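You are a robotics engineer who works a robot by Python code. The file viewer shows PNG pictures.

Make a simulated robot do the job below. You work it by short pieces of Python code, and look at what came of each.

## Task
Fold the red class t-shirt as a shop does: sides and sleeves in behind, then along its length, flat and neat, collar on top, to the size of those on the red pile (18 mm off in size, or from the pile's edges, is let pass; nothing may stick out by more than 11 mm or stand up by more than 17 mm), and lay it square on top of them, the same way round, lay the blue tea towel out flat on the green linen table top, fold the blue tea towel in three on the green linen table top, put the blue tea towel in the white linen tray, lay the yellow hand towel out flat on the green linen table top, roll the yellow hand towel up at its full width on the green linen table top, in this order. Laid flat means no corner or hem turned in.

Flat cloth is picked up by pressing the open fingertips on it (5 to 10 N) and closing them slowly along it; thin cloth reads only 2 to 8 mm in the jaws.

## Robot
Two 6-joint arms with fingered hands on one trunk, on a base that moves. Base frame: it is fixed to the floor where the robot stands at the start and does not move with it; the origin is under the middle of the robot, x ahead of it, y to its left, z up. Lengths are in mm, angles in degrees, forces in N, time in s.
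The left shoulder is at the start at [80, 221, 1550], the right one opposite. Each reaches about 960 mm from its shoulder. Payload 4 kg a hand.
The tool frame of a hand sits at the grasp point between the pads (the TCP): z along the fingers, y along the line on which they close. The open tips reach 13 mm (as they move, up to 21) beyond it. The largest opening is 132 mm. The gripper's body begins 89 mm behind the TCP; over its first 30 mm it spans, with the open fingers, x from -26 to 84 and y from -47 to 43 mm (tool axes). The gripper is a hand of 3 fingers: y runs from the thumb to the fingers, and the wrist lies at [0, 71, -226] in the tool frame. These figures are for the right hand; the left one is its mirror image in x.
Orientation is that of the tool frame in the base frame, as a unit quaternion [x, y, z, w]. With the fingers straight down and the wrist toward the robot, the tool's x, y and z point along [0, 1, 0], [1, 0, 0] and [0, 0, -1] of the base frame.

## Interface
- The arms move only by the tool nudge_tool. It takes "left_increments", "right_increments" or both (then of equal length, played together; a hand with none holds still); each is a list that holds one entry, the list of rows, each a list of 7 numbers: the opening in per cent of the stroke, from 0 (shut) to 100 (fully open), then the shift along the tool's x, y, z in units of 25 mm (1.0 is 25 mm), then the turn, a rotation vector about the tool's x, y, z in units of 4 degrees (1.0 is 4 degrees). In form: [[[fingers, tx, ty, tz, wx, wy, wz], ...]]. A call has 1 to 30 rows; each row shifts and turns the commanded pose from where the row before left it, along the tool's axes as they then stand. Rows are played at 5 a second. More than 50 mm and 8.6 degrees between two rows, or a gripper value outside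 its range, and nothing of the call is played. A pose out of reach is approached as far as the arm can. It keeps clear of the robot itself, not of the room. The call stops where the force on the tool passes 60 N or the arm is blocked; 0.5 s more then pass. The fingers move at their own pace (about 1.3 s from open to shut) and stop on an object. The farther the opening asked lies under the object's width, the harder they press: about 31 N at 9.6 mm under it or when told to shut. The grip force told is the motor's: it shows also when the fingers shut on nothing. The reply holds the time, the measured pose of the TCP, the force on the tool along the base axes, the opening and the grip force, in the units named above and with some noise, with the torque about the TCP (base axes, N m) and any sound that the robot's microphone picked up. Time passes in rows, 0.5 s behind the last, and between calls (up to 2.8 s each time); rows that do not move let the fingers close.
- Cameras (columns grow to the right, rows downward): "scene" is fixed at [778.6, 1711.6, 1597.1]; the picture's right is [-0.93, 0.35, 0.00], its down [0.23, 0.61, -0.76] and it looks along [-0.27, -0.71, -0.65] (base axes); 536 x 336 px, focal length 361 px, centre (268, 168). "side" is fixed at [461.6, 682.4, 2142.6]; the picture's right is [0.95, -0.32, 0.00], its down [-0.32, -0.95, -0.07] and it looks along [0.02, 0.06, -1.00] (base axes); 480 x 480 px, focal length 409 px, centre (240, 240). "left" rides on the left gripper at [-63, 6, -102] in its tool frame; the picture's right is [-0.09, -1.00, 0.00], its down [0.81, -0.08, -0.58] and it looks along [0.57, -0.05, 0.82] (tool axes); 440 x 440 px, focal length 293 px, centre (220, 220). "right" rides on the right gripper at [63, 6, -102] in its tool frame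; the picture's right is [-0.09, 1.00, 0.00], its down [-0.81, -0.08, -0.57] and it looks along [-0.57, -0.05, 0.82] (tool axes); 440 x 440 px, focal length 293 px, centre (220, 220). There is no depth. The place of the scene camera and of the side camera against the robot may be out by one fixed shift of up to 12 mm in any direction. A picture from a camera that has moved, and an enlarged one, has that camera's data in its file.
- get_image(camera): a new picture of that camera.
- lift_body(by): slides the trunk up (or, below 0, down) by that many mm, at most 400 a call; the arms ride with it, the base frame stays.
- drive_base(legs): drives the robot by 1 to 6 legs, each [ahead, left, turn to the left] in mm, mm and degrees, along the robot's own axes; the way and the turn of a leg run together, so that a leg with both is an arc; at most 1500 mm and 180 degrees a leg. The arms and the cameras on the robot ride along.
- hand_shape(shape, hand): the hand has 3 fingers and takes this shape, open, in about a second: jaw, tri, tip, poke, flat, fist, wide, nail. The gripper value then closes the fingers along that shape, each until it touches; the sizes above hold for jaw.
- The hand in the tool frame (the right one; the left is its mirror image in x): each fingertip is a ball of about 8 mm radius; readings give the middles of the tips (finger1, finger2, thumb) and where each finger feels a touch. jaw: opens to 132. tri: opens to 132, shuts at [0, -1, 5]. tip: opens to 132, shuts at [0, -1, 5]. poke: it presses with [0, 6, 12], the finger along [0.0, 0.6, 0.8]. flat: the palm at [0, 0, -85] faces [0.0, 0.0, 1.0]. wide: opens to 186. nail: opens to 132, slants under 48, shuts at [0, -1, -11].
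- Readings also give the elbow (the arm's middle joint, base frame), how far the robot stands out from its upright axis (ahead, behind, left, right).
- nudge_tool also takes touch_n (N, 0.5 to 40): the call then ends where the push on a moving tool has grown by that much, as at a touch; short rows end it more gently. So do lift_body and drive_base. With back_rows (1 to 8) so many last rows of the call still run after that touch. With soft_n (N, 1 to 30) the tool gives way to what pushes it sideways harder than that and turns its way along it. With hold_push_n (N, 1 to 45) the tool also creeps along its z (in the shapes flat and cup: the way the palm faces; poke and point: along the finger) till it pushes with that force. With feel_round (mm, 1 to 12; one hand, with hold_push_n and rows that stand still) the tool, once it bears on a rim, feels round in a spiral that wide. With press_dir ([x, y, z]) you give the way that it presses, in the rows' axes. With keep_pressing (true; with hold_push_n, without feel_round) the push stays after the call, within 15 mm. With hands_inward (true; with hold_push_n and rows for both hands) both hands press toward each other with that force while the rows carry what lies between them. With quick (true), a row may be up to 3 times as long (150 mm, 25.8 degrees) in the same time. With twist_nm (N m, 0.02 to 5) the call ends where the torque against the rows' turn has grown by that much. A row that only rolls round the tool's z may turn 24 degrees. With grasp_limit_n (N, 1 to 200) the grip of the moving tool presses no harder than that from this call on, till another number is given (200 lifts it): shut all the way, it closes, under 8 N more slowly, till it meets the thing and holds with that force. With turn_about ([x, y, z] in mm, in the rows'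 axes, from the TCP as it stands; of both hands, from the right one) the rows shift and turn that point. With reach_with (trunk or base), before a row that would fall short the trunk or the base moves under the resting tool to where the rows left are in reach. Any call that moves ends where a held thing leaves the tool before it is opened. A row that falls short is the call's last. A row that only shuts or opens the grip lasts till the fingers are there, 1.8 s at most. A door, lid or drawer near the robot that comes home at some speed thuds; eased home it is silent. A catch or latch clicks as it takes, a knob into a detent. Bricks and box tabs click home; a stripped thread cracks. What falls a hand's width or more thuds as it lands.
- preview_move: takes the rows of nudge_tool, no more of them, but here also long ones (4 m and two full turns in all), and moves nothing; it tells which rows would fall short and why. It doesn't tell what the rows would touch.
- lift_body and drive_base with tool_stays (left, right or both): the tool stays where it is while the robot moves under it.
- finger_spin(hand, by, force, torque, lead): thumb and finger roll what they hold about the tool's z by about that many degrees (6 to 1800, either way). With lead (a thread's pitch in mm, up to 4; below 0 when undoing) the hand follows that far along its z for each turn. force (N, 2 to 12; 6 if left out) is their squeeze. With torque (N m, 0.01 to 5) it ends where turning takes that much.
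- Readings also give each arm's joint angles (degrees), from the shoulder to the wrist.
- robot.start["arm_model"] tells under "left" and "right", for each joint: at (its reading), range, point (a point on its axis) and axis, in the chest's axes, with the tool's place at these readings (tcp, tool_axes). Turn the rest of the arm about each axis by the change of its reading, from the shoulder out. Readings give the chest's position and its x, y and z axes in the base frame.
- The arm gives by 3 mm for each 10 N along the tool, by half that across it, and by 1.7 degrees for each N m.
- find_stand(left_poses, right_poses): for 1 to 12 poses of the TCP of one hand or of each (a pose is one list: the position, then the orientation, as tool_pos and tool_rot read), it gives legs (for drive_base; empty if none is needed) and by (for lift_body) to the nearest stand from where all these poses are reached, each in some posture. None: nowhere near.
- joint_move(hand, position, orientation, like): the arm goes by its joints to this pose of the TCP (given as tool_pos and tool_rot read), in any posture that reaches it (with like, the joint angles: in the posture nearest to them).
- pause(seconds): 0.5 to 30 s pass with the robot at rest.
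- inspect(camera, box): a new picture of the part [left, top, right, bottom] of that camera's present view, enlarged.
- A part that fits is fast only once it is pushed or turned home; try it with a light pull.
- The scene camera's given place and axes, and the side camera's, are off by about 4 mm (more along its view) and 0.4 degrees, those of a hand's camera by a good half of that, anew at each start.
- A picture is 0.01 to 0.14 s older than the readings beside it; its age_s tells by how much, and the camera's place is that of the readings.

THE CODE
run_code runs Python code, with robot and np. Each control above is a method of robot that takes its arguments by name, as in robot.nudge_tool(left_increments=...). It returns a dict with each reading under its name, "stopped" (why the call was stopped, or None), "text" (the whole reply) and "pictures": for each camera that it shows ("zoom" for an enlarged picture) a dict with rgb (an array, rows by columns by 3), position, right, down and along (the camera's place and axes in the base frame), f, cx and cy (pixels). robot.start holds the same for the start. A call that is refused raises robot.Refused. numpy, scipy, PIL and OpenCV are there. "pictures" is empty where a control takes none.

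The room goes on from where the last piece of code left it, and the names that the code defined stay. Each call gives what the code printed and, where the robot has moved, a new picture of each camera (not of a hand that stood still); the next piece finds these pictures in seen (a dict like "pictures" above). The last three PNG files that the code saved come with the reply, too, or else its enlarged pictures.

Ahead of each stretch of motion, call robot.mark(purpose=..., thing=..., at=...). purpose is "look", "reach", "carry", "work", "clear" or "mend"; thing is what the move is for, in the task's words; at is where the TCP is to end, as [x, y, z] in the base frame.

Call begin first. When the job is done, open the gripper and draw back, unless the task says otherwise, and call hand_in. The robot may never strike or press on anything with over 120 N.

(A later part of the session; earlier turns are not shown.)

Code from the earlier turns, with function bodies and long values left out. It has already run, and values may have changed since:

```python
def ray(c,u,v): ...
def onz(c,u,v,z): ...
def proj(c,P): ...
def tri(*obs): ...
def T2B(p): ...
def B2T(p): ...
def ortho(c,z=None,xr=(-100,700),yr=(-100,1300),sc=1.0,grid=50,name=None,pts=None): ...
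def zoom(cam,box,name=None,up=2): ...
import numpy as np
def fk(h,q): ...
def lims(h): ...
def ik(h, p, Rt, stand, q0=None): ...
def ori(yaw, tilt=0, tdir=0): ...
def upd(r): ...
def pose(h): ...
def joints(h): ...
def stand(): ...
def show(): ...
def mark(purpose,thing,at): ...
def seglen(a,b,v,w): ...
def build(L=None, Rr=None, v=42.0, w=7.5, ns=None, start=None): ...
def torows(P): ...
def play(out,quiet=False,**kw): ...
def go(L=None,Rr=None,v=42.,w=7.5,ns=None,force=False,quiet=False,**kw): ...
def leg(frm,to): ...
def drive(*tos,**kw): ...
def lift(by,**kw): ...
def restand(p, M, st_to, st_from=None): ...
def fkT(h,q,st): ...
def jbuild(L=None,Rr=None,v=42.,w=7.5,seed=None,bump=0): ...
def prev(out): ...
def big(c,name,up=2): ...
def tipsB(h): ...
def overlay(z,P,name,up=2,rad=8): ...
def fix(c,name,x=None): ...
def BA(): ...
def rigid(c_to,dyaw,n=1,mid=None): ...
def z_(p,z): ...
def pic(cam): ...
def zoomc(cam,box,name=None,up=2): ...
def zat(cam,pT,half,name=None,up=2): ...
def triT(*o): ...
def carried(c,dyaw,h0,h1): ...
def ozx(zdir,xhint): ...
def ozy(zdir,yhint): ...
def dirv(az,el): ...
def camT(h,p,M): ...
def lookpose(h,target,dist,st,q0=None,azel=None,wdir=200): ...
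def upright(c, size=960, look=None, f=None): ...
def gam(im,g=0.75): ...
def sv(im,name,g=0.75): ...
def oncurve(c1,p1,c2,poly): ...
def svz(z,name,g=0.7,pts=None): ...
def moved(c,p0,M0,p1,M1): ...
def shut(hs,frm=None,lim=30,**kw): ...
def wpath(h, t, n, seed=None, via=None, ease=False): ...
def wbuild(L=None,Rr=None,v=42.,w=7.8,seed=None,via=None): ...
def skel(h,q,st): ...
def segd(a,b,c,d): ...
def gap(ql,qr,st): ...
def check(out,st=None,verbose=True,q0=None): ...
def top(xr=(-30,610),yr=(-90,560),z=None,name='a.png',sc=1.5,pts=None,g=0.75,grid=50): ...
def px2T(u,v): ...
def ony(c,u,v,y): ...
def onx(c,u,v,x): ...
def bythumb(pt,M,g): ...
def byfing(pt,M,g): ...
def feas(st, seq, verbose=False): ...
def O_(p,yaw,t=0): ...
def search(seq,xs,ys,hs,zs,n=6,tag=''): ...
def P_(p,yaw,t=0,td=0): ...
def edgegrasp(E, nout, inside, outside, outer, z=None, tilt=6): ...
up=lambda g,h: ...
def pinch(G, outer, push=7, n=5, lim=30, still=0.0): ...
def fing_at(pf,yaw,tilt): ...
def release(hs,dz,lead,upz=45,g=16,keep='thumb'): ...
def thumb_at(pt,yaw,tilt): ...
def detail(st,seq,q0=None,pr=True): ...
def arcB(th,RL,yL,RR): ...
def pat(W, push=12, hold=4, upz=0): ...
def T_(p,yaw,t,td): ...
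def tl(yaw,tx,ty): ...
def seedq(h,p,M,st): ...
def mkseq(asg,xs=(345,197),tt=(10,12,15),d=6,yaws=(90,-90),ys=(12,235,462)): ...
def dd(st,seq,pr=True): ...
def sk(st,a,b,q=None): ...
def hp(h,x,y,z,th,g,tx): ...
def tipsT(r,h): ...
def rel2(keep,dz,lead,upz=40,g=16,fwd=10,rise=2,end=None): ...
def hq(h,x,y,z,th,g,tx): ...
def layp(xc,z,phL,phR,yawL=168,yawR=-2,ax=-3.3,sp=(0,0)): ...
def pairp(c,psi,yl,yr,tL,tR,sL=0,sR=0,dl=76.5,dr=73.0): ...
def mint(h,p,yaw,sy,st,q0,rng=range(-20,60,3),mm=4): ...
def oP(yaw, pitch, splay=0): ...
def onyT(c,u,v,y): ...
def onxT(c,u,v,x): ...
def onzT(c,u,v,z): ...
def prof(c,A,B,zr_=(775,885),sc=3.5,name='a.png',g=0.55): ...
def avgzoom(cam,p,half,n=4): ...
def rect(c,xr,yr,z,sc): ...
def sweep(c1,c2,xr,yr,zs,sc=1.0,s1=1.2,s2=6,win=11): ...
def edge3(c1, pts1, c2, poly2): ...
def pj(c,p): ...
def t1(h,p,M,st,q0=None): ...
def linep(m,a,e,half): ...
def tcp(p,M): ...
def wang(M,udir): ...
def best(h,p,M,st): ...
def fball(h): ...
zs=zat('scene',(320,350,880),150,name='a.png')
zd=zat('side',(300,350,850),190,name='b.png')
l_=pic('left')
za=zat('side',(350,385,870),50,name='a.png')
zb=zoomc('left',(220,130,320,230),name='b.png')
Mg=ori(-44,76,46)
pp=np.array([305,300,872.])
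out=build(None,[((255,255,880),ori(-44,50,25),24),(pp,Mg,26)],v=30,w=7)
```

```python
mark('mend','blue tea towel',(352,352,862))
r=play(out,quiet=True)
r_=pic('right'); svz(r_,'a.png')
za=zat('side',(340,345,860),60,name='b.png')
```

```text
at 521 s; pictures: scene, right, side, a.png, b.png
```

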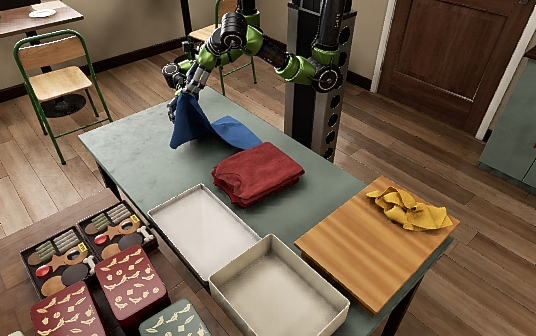

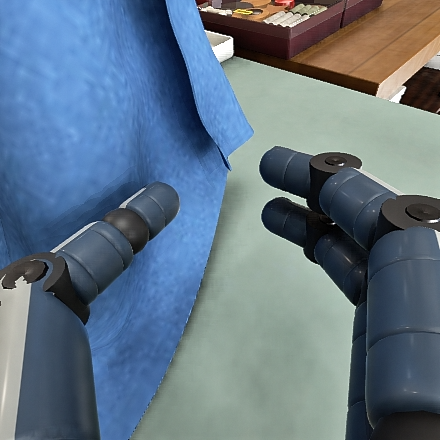

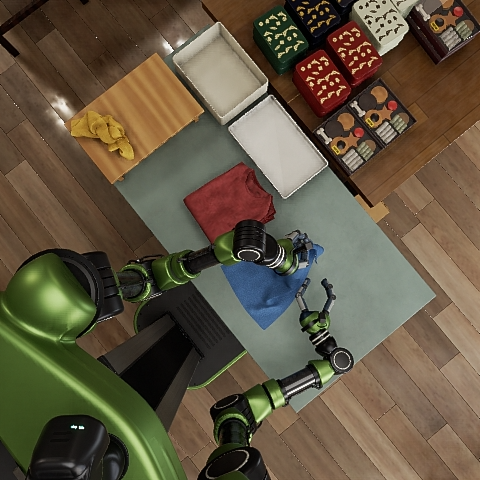

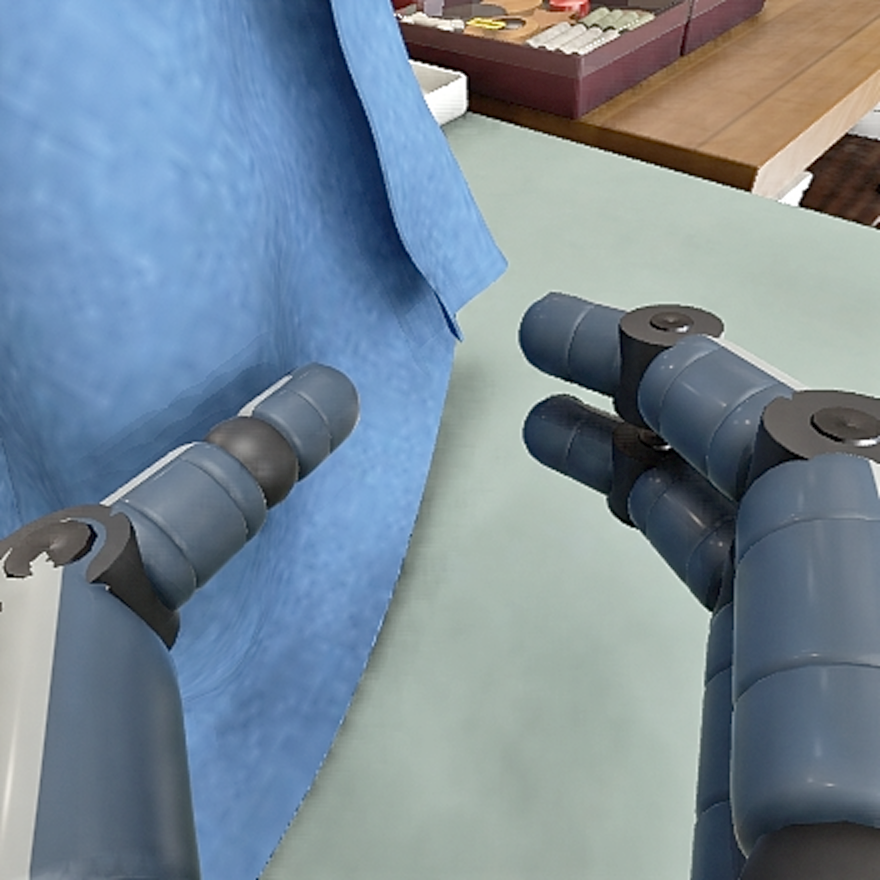

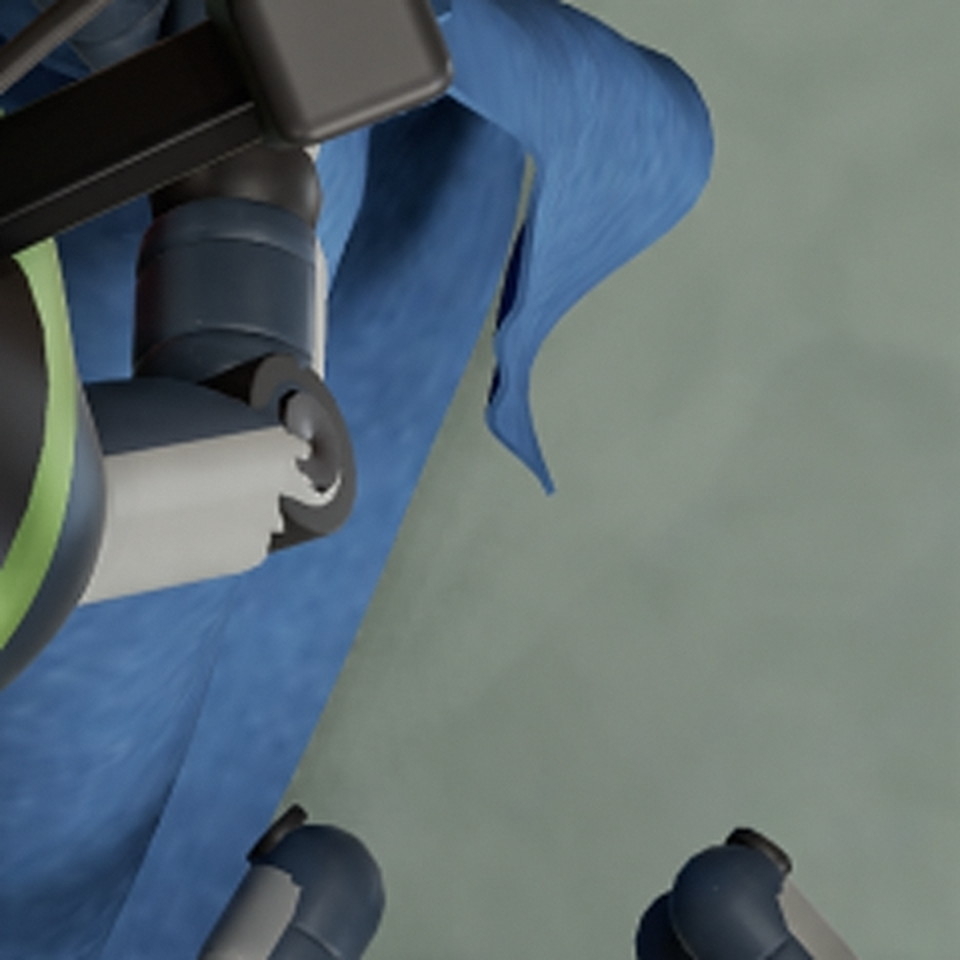

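```python
print(triT((r_,461,341),(za,552,493)), triT((r_,461,341),(zb,607,575)))
print(edge3(r_,[(440,300),(410,258),(392,210),(378,150),(358,90),(335,20)],za,[(552,493),(520,455),(487,415),(494,380),(500,335),(515,295),(533,220),(537,165),(500,125),(450,92)]))
print(edge3(r_,[(440,300),(410,258),(392,210),(378,150),(358,90),(335,20)],zb,[(607,575),(552,593),(550,550),(530,530),(533,465),(487,385),(480,310),(450,280),(300,350),(122,465)]))
print(triT((r_,507,265),(za,712,150)))
```

```text
(array([348.3, 337.5, 840.6]), [0.2, 0.2]) (array([344.1, 337.7, 841.7]), [3.5, 3.5])
[(array([345.9, 342.2, 855.3]), [0.0, 0.0]), (array([344.1, 351.1, 866.7]), [0.0, 0.0]), (array([341.8, 353. , 881.5]), [0.0, 0.0]), (array([339.2, 351.5, 898.4]), [0.0, 0.0]), (array([337.3, 352.7, 911.9]), [0.0, 0.0]), (array([335.2, 353.6, 925.4]), [0.0, 0.0])]
[(array([351.5, 348.5, 849.2]), [0.0, 0.0]), (array([345.5, 353. , 865.2]), [0.0, 0.0]), (array([344.4, 356.4, 879.3]), [0.0, 0.0]), (array([345. , 359.2, 894.5]), [0.0, 0.0]), (array([344.2, 362. , 908.2]), [0.0, 0.0]), (array([343.4, 365. , 922.2]), [0.0, 0.0])]
(array([393.8, 358. , 835.8]), [0.5, 0.5])
at 521 s; pictures: none, as the robot has not moved
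```

```python
Mg=ori(-50,78,40); P=np.array([356,359,862.]); pg=tcp(P,Mg)
mark('mend','blue tea towel',pg)
r=go(None,[(pg-28*Mg[:,2]+[0,0,-3],Mg,24),(pg,Mg,20),(pg,Mg,0),(pg,Mg,0)],ns=[3,2,3,1],grasp_limit_n=16)
r_=pic('right'); svz(r_,'a.png')
```

```text
t 524.3 stand [-1.7610e+02  3.9950e+02 -1.0000e-01  1.4153e+03] stopped None
  left [ 324.2  418.7 1040. ] y [0.28 0.96 0.07] z [ 0.61 -0.13 -0.78] w 5.9 g 30.2 F [-0.3 -0.4 -0.6] q [-20.  -2. 130.  35. -90.  90.]
  right [353.6 356.8 861.5] y [ 0.64 -0.77 -0.01] z [ 0.75  0.63 -0.21] w 0.0 g 15.8 F [-0.5 -0.4  1.3] q [  3.  -6.  80.  83. -81.  -6.]
at 524 s; pictures: scene, right, side, a.png
```

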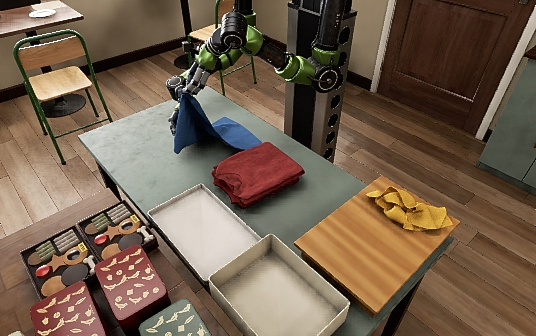

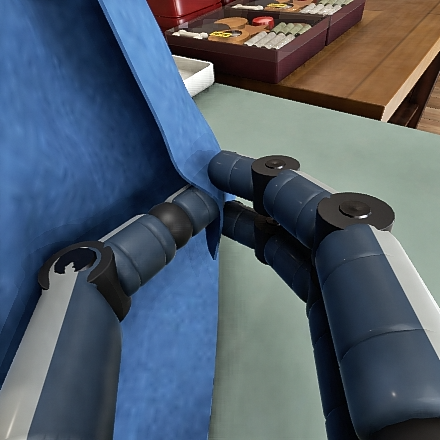

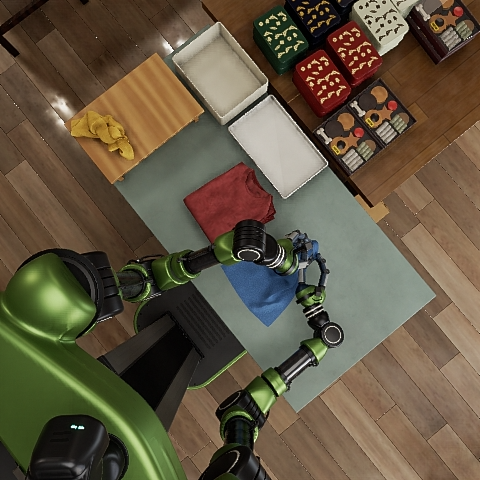

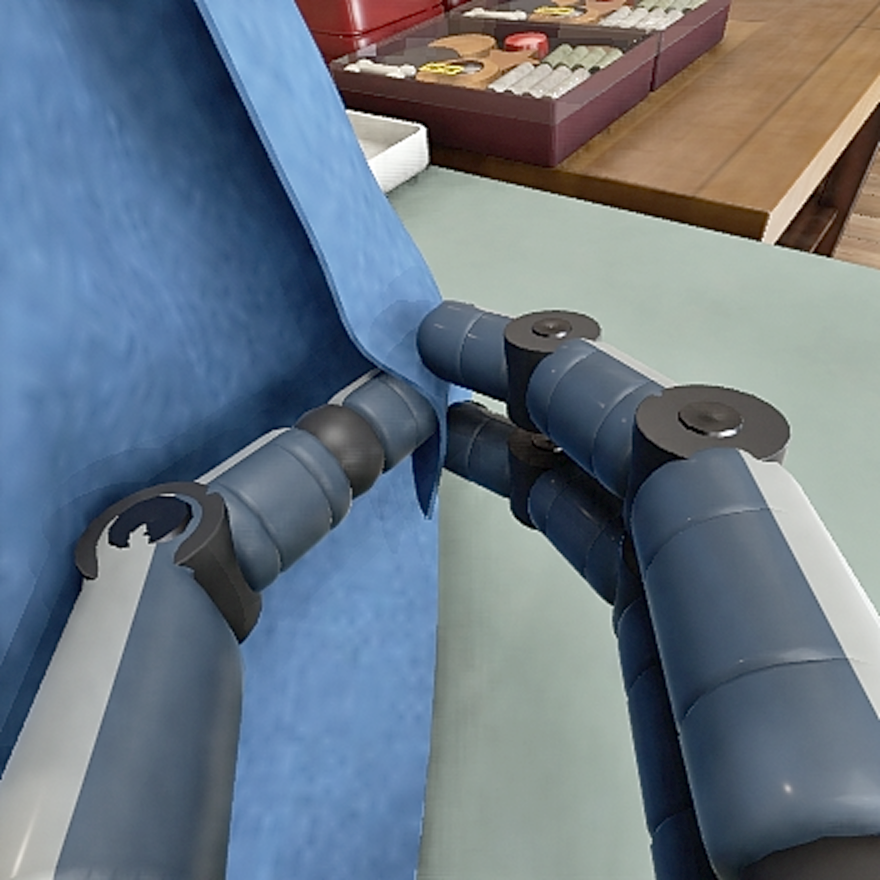

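```python
def T(p,M,g=0): return (tcp(p,M),M,g)
L=[T((350,455,985),tl(74,32,-6)),T((400,468,905),tl(78,22,-4)),T((460,466,835),tl(80,18,-3)),T((488,464,806),tl(82,18,-3))]
Rr=[T((365,300,885),ori(-45,55,35)),T((395,279,895),ori(-35,32,10)),T((450,276,835),ori(-25,24,0)),T((478,273,806),ori(-22,22,-10))]
print([round(np.linalg.norm(a[0]-b[0])) for a,b in zip(L,Rr)])
out=build(L,Rr,v=22,w=6); check(out)
```

```text
[188, 190, 191, 191]
left rows 18 err (0, 0) margin (17, 0, [-19.0, -2.0, 130.0, 36.0, -90.0, 89.0]) jump 7 qend [ -8.  24.  61.  43. -73.  75.]
right rows 18 err (0, 0) margin (8, 11, [-6.0, 7.0, 101.0, 28.0, -107.0, 41.0]) jump 9 qend [  -9.   29.   57.   13. -100.   30.]
gap (57, 2, 4, 18)
at 524 s; pictures: none, as the robot has not moved
```

```python
mark('work','blue tea towel',L[-1][0])
r=play(out)
zs=zat('scene',(320,380,790),190,name='a.png')
l_=pic('left'); svz(l_,'b.png')
r_=pic('right'); svz(r_,'c.png')
```

```text
t 528.6 stand [-1.7610e+02  3.9950e+02 -1.0000e-01  1.4156e+03] stopped None
  left [487.5 464.9 812.2] y [ 0.14  0.99 -0.01] z [ 0.31 -0.05 -0.95] w 5.9 g 30.1 F [-0.9 -4.1  0.2] q [ -8.  23.  63.  43. -73.  76.]
  right [476.9 274.  812.4] y [ 0.86 -0.36  0.37] z [ 0.37 -0.07 -0.93] w 0.0 g 16.4 F [0.1 3.9 0.1] q [  -9.   28.   59.   13. -101.   30.]
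at 529 s; pictures: scene, right, left, side, a.png, b.png, c.png
```

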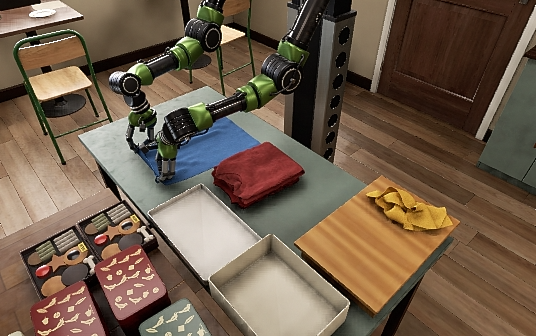

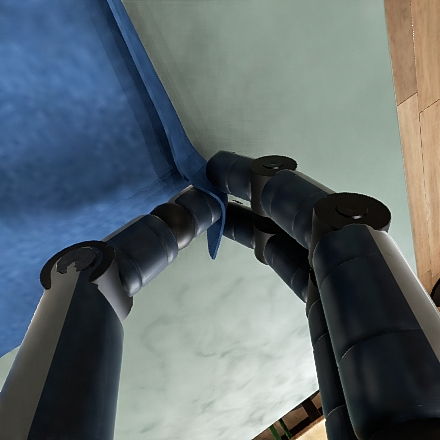

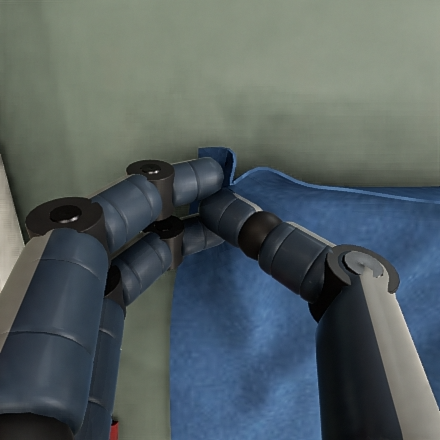

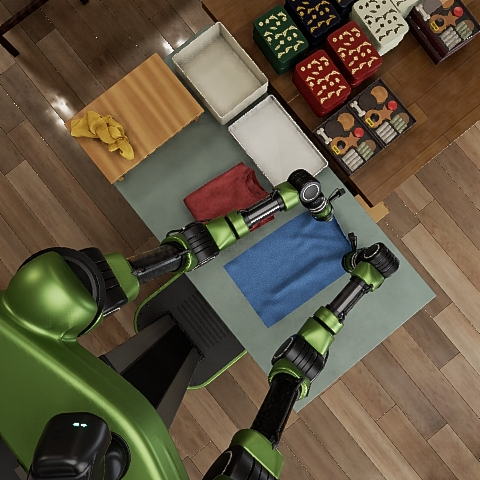

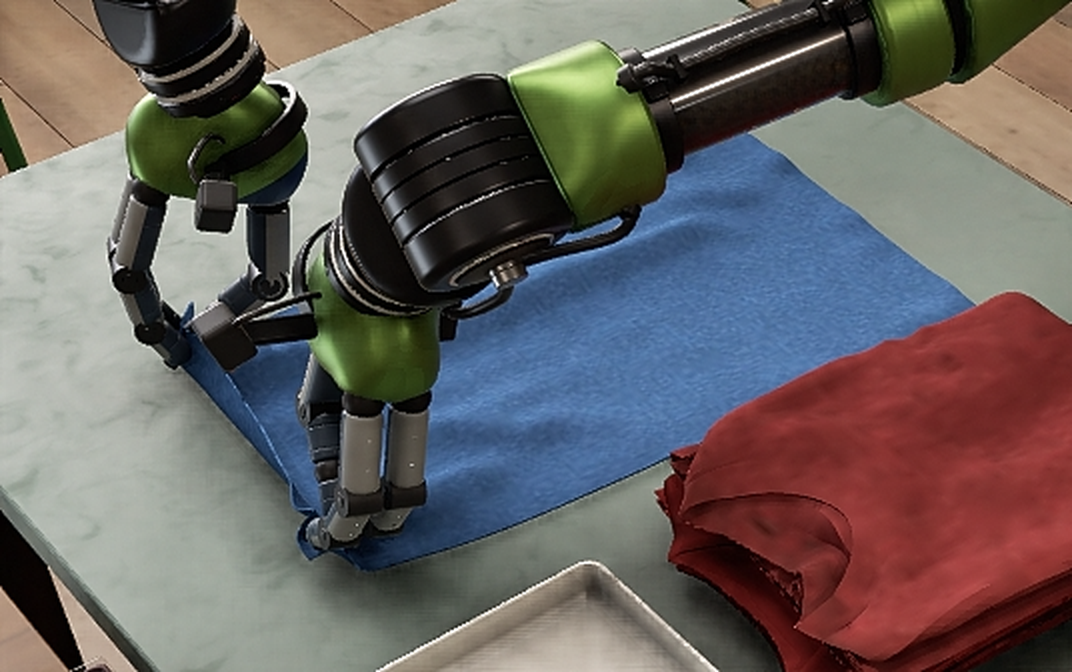

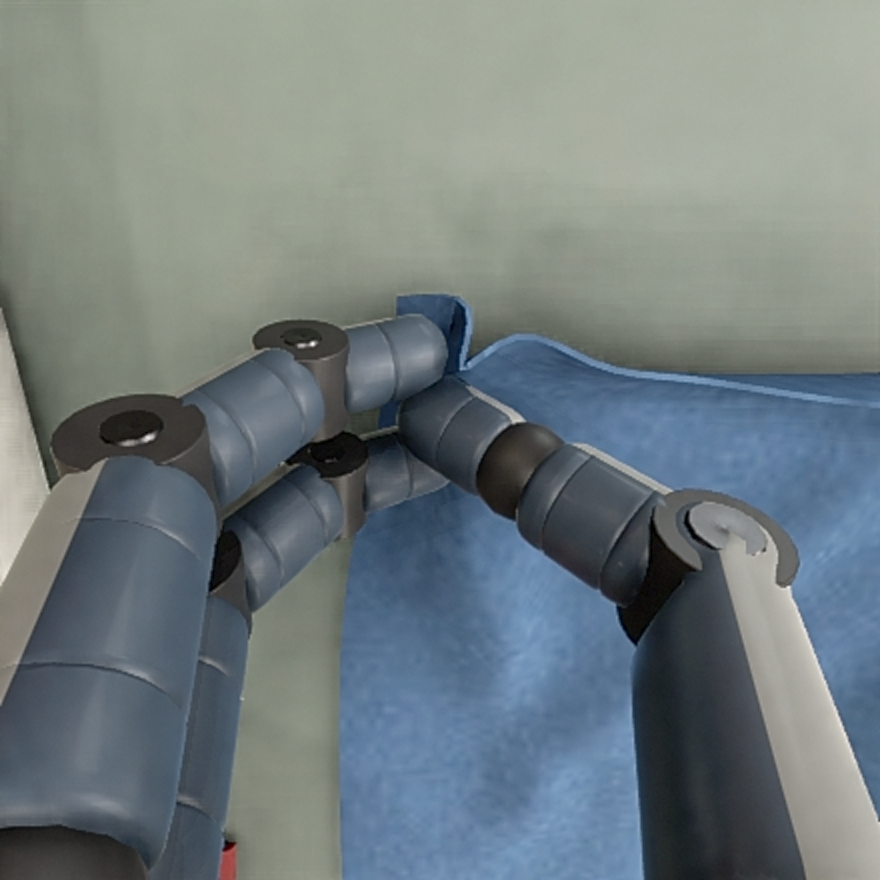

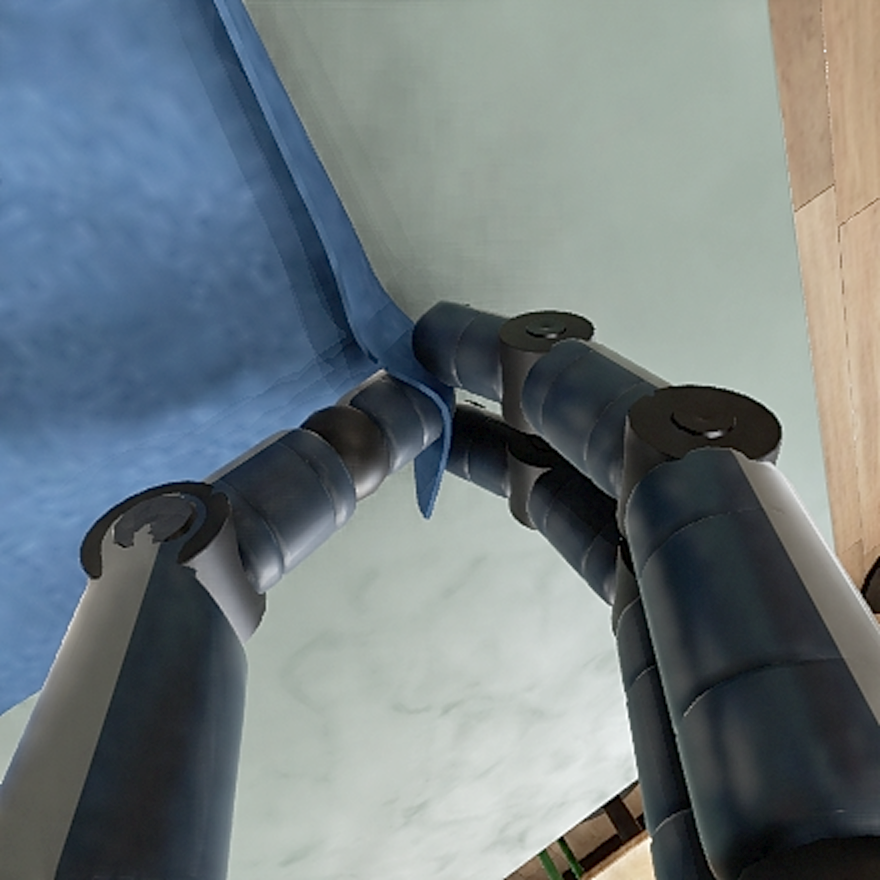

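```python
zd=zat('side',(290,380,785),250,name='a.png')
```

```text
at 529 s; pictures: a.png
```

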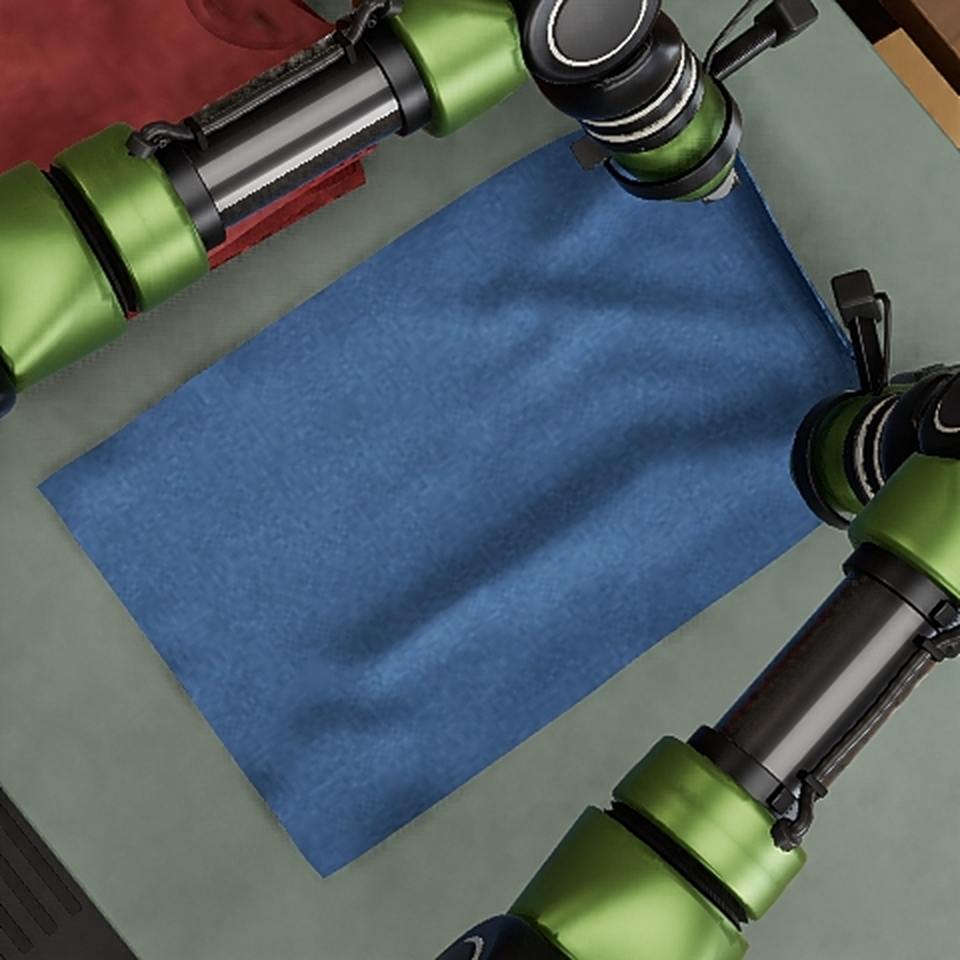

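```python
print(onzT(zd,38,487,782),onzT(zd,324,878,782))
def tball(h):
    p,M=pose(h); return p+M@np.array([0,-4,3.])
ML=tl(84,12,-2); MR=tl(-20,14,-6)
pl=np.array([496,463,798.]); pr=np.array([487,273,798.])
def byth(pt,M,g): return (np.array(pt,float)-M@np.array([0,-g*1.32/2-4,4]),M,g)
tL=pl+ML@np.array([0,-4,0]); tR=pr+MR@np.array([0,-4,0])
L=[T(pl,ML),byth(tL,ML,22),byth(tL+[2,8,1],ML,22),byth(tL+[2,10,45],ML,22)]
Rr=[T(pr,MR),byth(tR,MR,18),byth(tR+[12,-3,1],MR,18),byth(tR+[12,-3,45],MR,18)]
out=build(L,Rr,ns=[3,3,2,3]); check(out)
```

```text
[108.2 522.  782. ] [ 97.6 271.8 782. ]
left rows 11 err (0, 0) margin (34, 11, [-5.0, 29.0, 61.0, 42.0, -81.0, 81.0]) jump 4 qend [ -5.  29.  61.  42. -81.  81.]
right rows 11 err (2.2, 8) margin (10, 8, [-9.0, 53.0, 12.0, 11.0, -87.0, 26.0]) jump 13 qend [  -9.   44.   38.   11. -104.   29.]
gap (49, 2, 4, 3)
at 529 s; pictures: none, as the robot has not moved
```

```python
MR=tl(-20,18,-6); tR=pr+MR@np.array([0,-4,0])
Rr=[T(pr,MR),byth(tR,MR,18),byth(tR+[11,-3,1],MR,18),byth(tR+[11,-3,45],MR,18)]
out=build(L,Rr,ns=[3,3,2,3]); check(out)
mark('clear','blue tea towel',L[-1][0])
r=play(out)
zs=zat('scene',(340,380,790),190,name='a.png')
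l_=pic('left'); svz(l_,'b.png')
r_=pic('right'); svz(r_,'c.png')
```

```text
left rows 11 err (0, 0) margin (34, 11, [-5.0, 29.0, 61.0, 42.0, -81.0, 81.0]) jump 4 qend [ -5.  29.  61.  42. -81.  81.]
right rows 11 err (0, 0) margin (10, 11, [-9.0, 38.0, 48.0, 11.0, -105.0, 30.0]) jump 6 qend [  -9.   38.   48.   11. -105.   30.]
gap (49, 2, 4, 3)
t 531.8 stand [-1.7610e+02  3.9950e+02 -1.0000e-01  1.4156e+03] stopped None
  left [499.5 489.3 847.3] y [ 0.11  0.99 -0.02] z [ 0.21 -0.04 -0.98] w 29.1 g 0.0 F [0.4 0.6 0. ] q [ -6.  28.  63.  42. -81.  82.]
  right [505.7 266.  848.9] y [ 0.89 -0.32  0.33] z [ 0.31 -0.1  -0.95] w 24.2 g 0.0 F [-1.2 -0.5 -0.2] q [  -8.   37.   51.   10. -106.   29.]
at 532 s; pictures: scene, right, left, side, a.png, b.png, c.png
```

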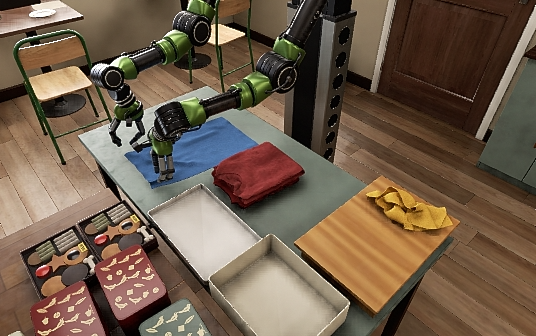

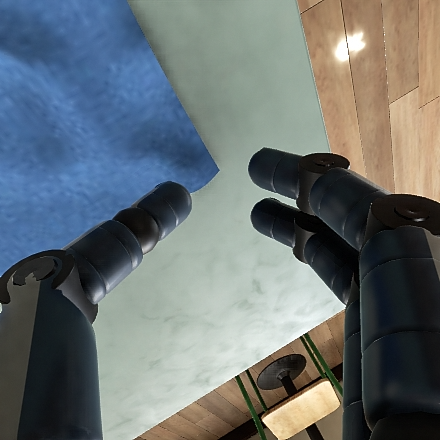

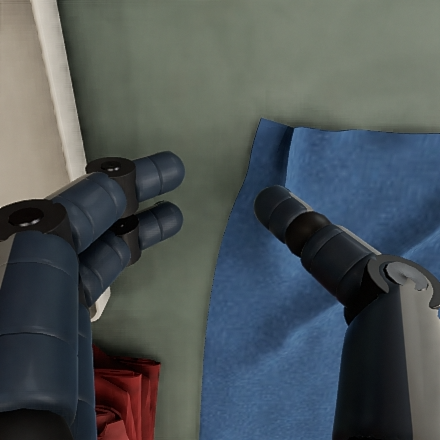

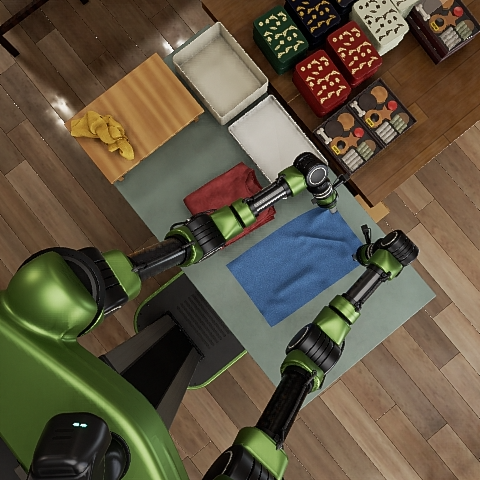

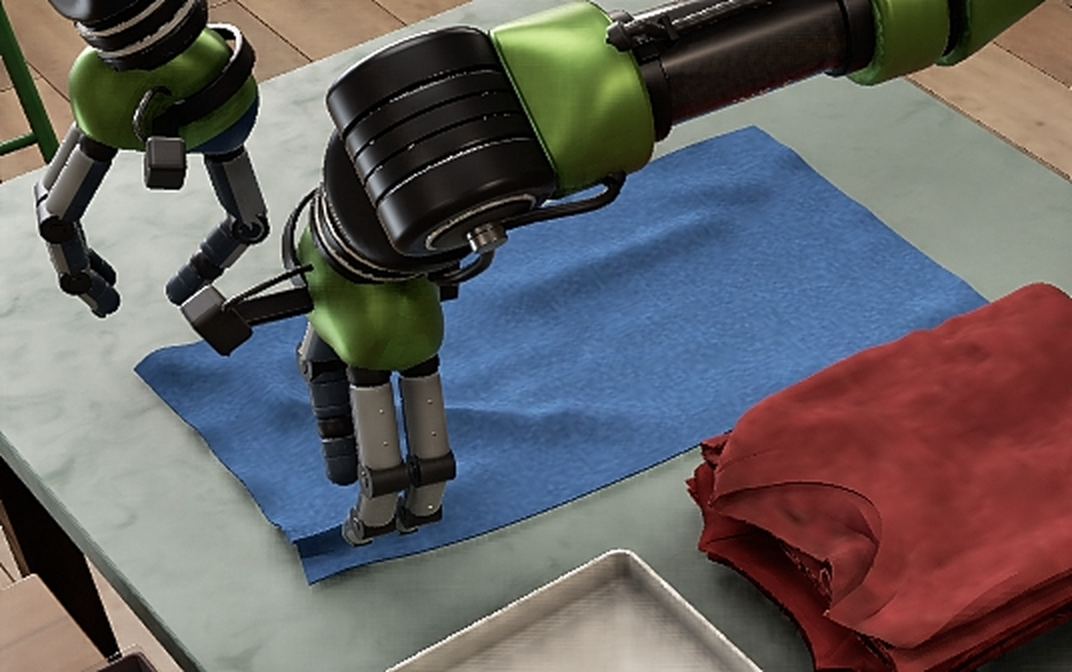

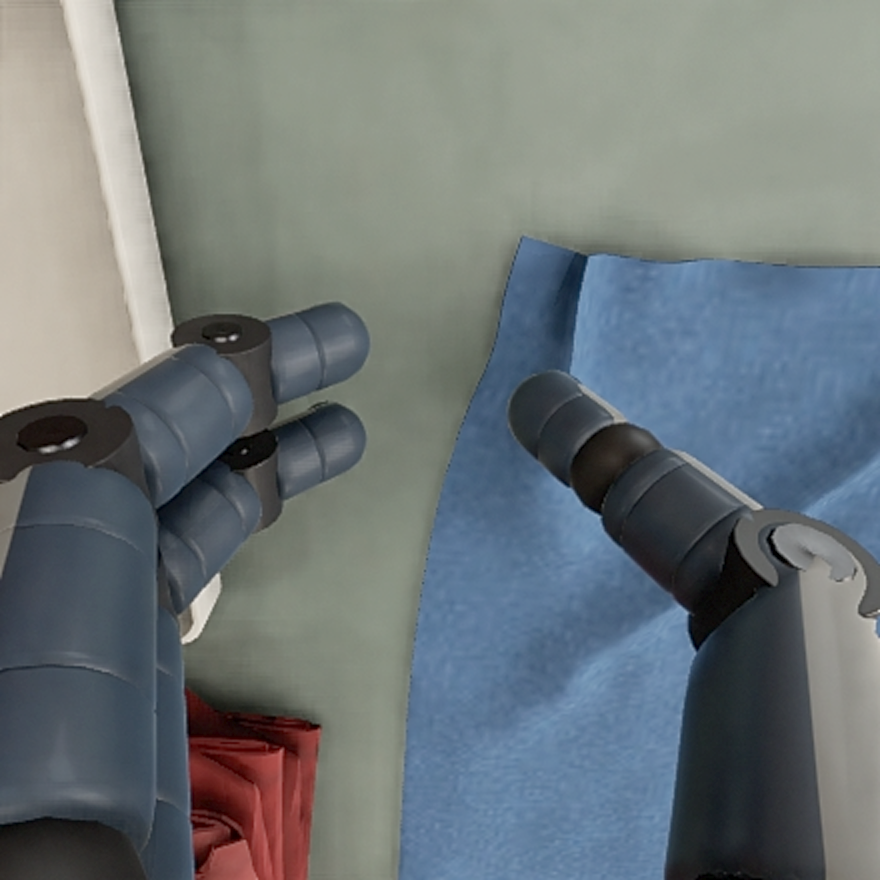

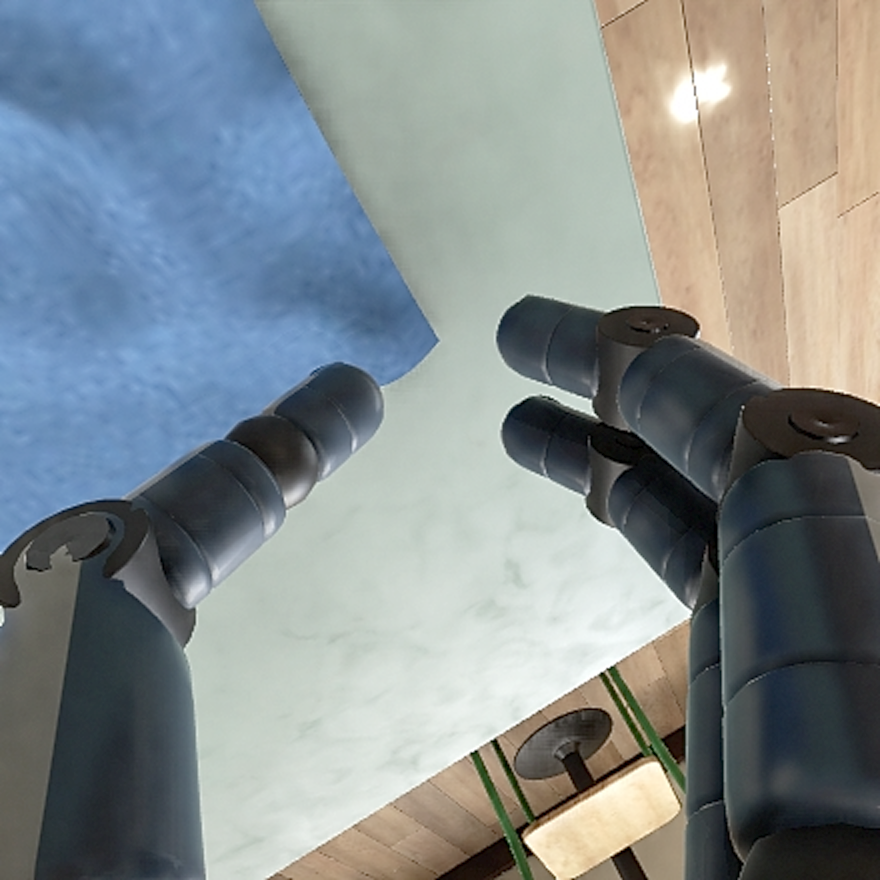

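```python
zd=zat('side',(310,380,785),250,name='a.png')
print('C1',triT((zs,309,584),(l_,523,237)),'Ca',triT((zs,134,370),(r_,438,341)),'crease',triT((zs,293,541),(l_,590,255)))
```

```text
C1 (array([528.4, 462.2, 781.2]), [0.9, 0.9]) Ca (array([520.3, 242. , 783.3]), [0.3, 0.3]) crease (array([525.1, 446.8, 798.2]), [1.1, 1.1])
at 532 s; pictures: a.png
```

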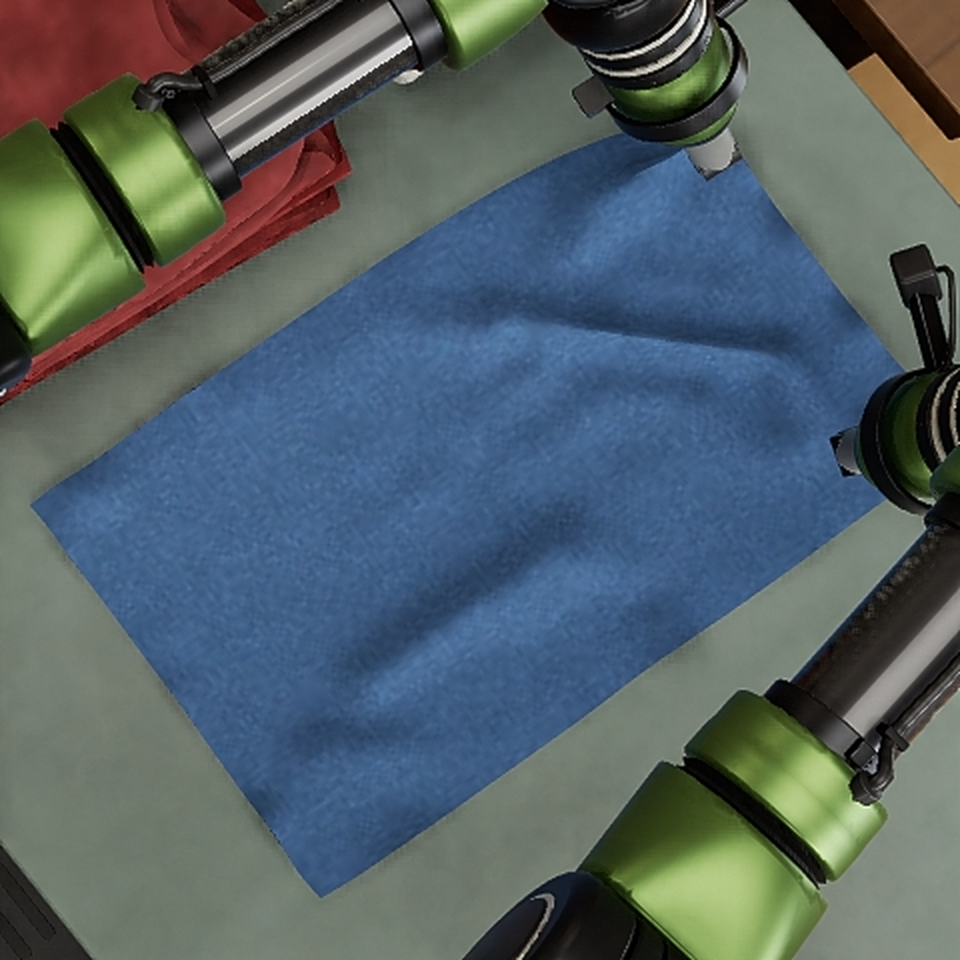

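```python
ML=tl(82,9,-14); MR=tl(-20,19,-6)
L=[byfing((513,453,812),ML,22),byfing((513,453,793),ML,22)]
Rr=[bythumb((500,264,812),MR,18),bythumb((500,264,795),MR,18)]
out=build(L,Rr,ns=[3,2]); check(out)
print(sk(tuple(stand()),byfing((511,486,791),ML,22)[:2],Rr[-1][:2])[:2])
mark('work','blue tea towel',byfing((511,486,791),ML,22)[0])
r=play(out,quiet=True)
d=ML.T@np.array([-2,33,0.])/25/6
rowsL=[[22,0,0,0,0,0,0]]*3+[[22,*map(float,d),0,0,0]]*6+[[22,0,0,0,0,0,0]]
rowsR=[[18,0,0,0,0,0,0]]*10
r=upd(robot.nudge_tool(left_increments=[rowsL],right_increments=[rowsR],hold_push_n=4)); show()
l_=pic('left'); svz(l_,'a.png')
zd=zat('side',(310,380,785),250,name='b.png')
```

```text
left rows 5 err (0, 0) margin (26, 5, [-6.0, 41.0, 28.0, 57.0, -72.0, 64.0]) jump 10 qend [ -6.  41.  28.  57. -72.  64.]
right rows 5 err (0, 0) margin (10, 0, [-9.0, 38.0, 48.0, 11.0, -105.0, 29.0]) jump 4 qend [ -8.  44.  30.  10. -92.  26.]
gap (57, 2, 4, 3)
([('l', 0, 29, [-3, 39, 31, 56, -75, 63]), ('r', 0, 23, [-8, 44, 30, 10, -92, 26])], (90, 2, 4))
t 536.9 stand [-1.7610e+02  3.9940e+02 -1.0000e-01  1.4162e+03] stopped None
  left [506.9 460.6 798.3] y [ 0.16  0.96 -0.21] z [ 0.15 -0.24 -0.96] w 27.8 g 0.1 F [ 0.8 -4.   8.4] q [ -4.  38.  33.  56. -75.  64.]
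  right [518.9 256.3 801.4] y [ 0.88 -0.33  0.34] z [ 0.32 -0.1  -0.94] w 23.7 g 0.0 F [-0.5  1.8  4.5] q [ -7.  44.  31.  10. -92.  26.]
at 537 s; pictures: scene, right, left, side, a.png, b.png
```

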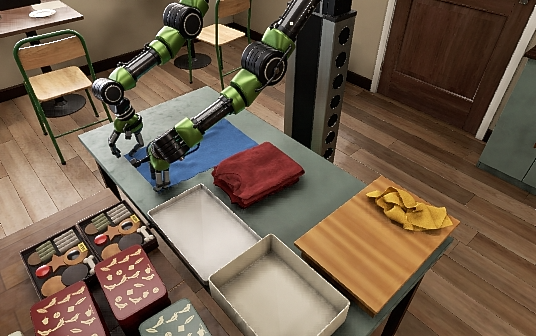

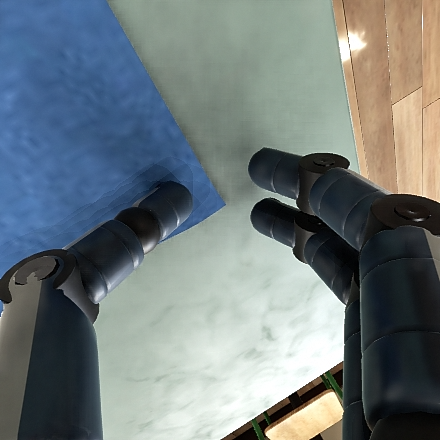

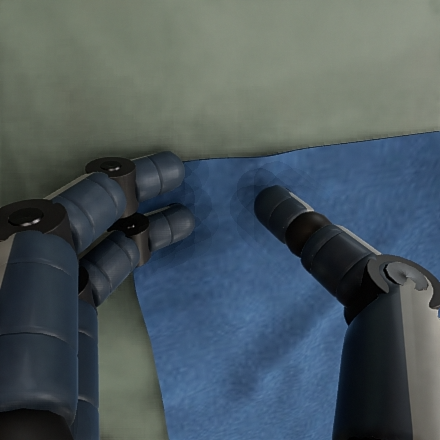

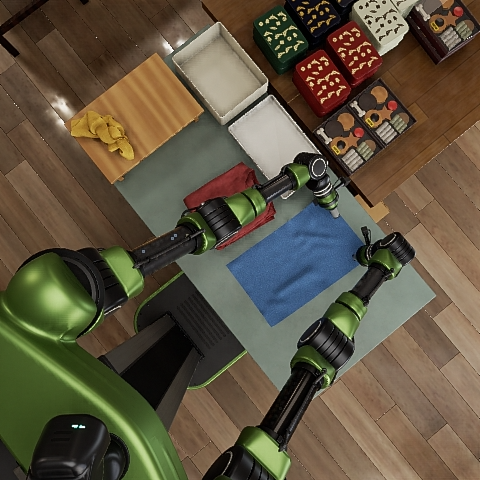

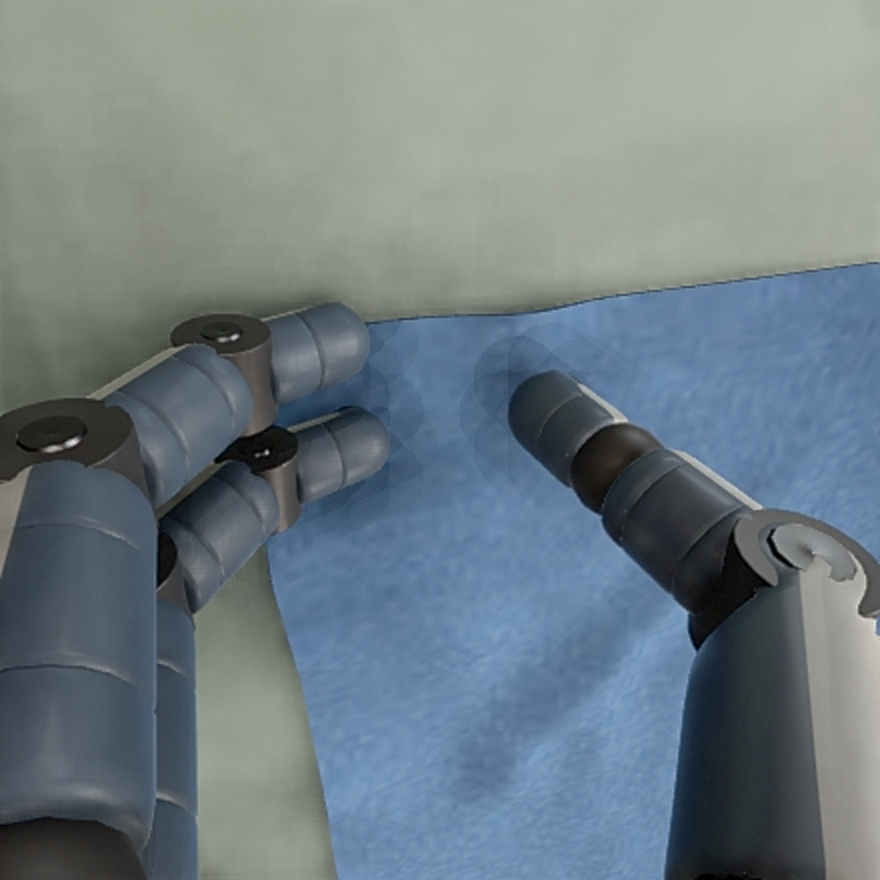

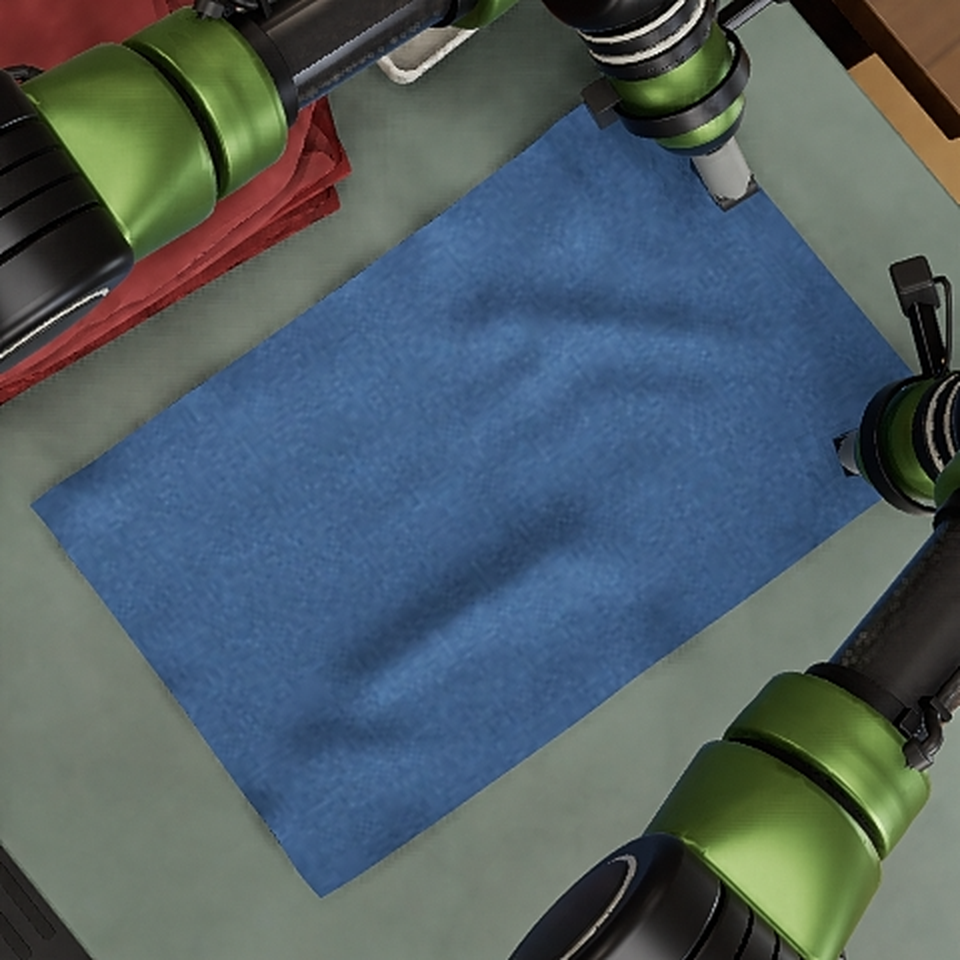

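```python
mark('clear','blue tea towel',(300,460,850))
lift(50)
drive((-385,398,0))
ML=tl(22,22,6); MR=tl(-22,22,-6)
PL=np.array([152,492,0.]); PR=np.array([143,300,0.])
L=[bythumb(PL+[0,0,850],ML,30)]; Rr=[bythumb(PR+[0,0,850],MR,30)]
mark('reach','blue tea towel',L[0][0])
r=go(L,Rr)
c1=avgzoom('side',(310,380,785),250); c2=avgzoom('scene',(330,380,790),200)
svz(zat('side',(310,380,785),250),'a.png',g=1); svz(zat('scene',(330,380,790),200),'b.png',g=1)
```

```text
t 538.3 stand [-1.7610e+02  3.9950e+02 -1.0000e-01  1.4652e+03] stopped None
  left [505.9 462.5 845.4] y [ 0.16  0.96 -0.21] z [ 0.15 -0.24 -0.96] w 28.8 g 0.0 F [-0.1  0.3  0.1] q [ -4.  38.  34.  56. -76.  64.]
  right [519.  256.5 848.9] y [ 0.88 -0.33  0.34] z [ 0.32 -0.11 -0.94] w 24.6 g 0.2 F [ 0.9 -0.  -0.6] q [ -7.  43.  32.  10. -92.  26.]
t 540.9 stand [-3.8290e+02  4.0220e+02  1.0000e-01  1.4646e+03] stopped None
  left [298.1 461.6 845.6] y [ 0.16  0.96 -0.21] z [ 0.15 -0.24 -0.96] w 28.7 g 0.1 F [-1.1 -0.1  0.3] q [ -4.  38.  34.  56. -76.  65.]
  right [309.7 253.9 848.2] y [ 0.88 -0.33  0.34] z [ 0.32 -0.11 -0.94] w 24.6 g 0.0 F [ 0.2 -0.1 -0.3] q [ -7.  43.  32.  10. -92.  26.]
left rows 9 err (0, 0) margin (8, 9, [-15.0, 13.0, 82.0, 13.0, -107.0, 38.0]) jump 10 qend [ -15.   13.   82.   13. -107.   38.]
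right rows 9 err (0, 0) margin (7, 9, [-14.0, 11.0, 84.0, 13.0, -108.0, 38.0]) jump 13 qend [ -14.   11.   84.   13. -108.   38.]
gap (23, 4, 4, 9)
Traceback (most recent call last):
  File "code236", line 8, in <module>
    r=go(L,Rr)
Exception: out of reach by my model
at 541 s; pictures: scene, right, left, side
```

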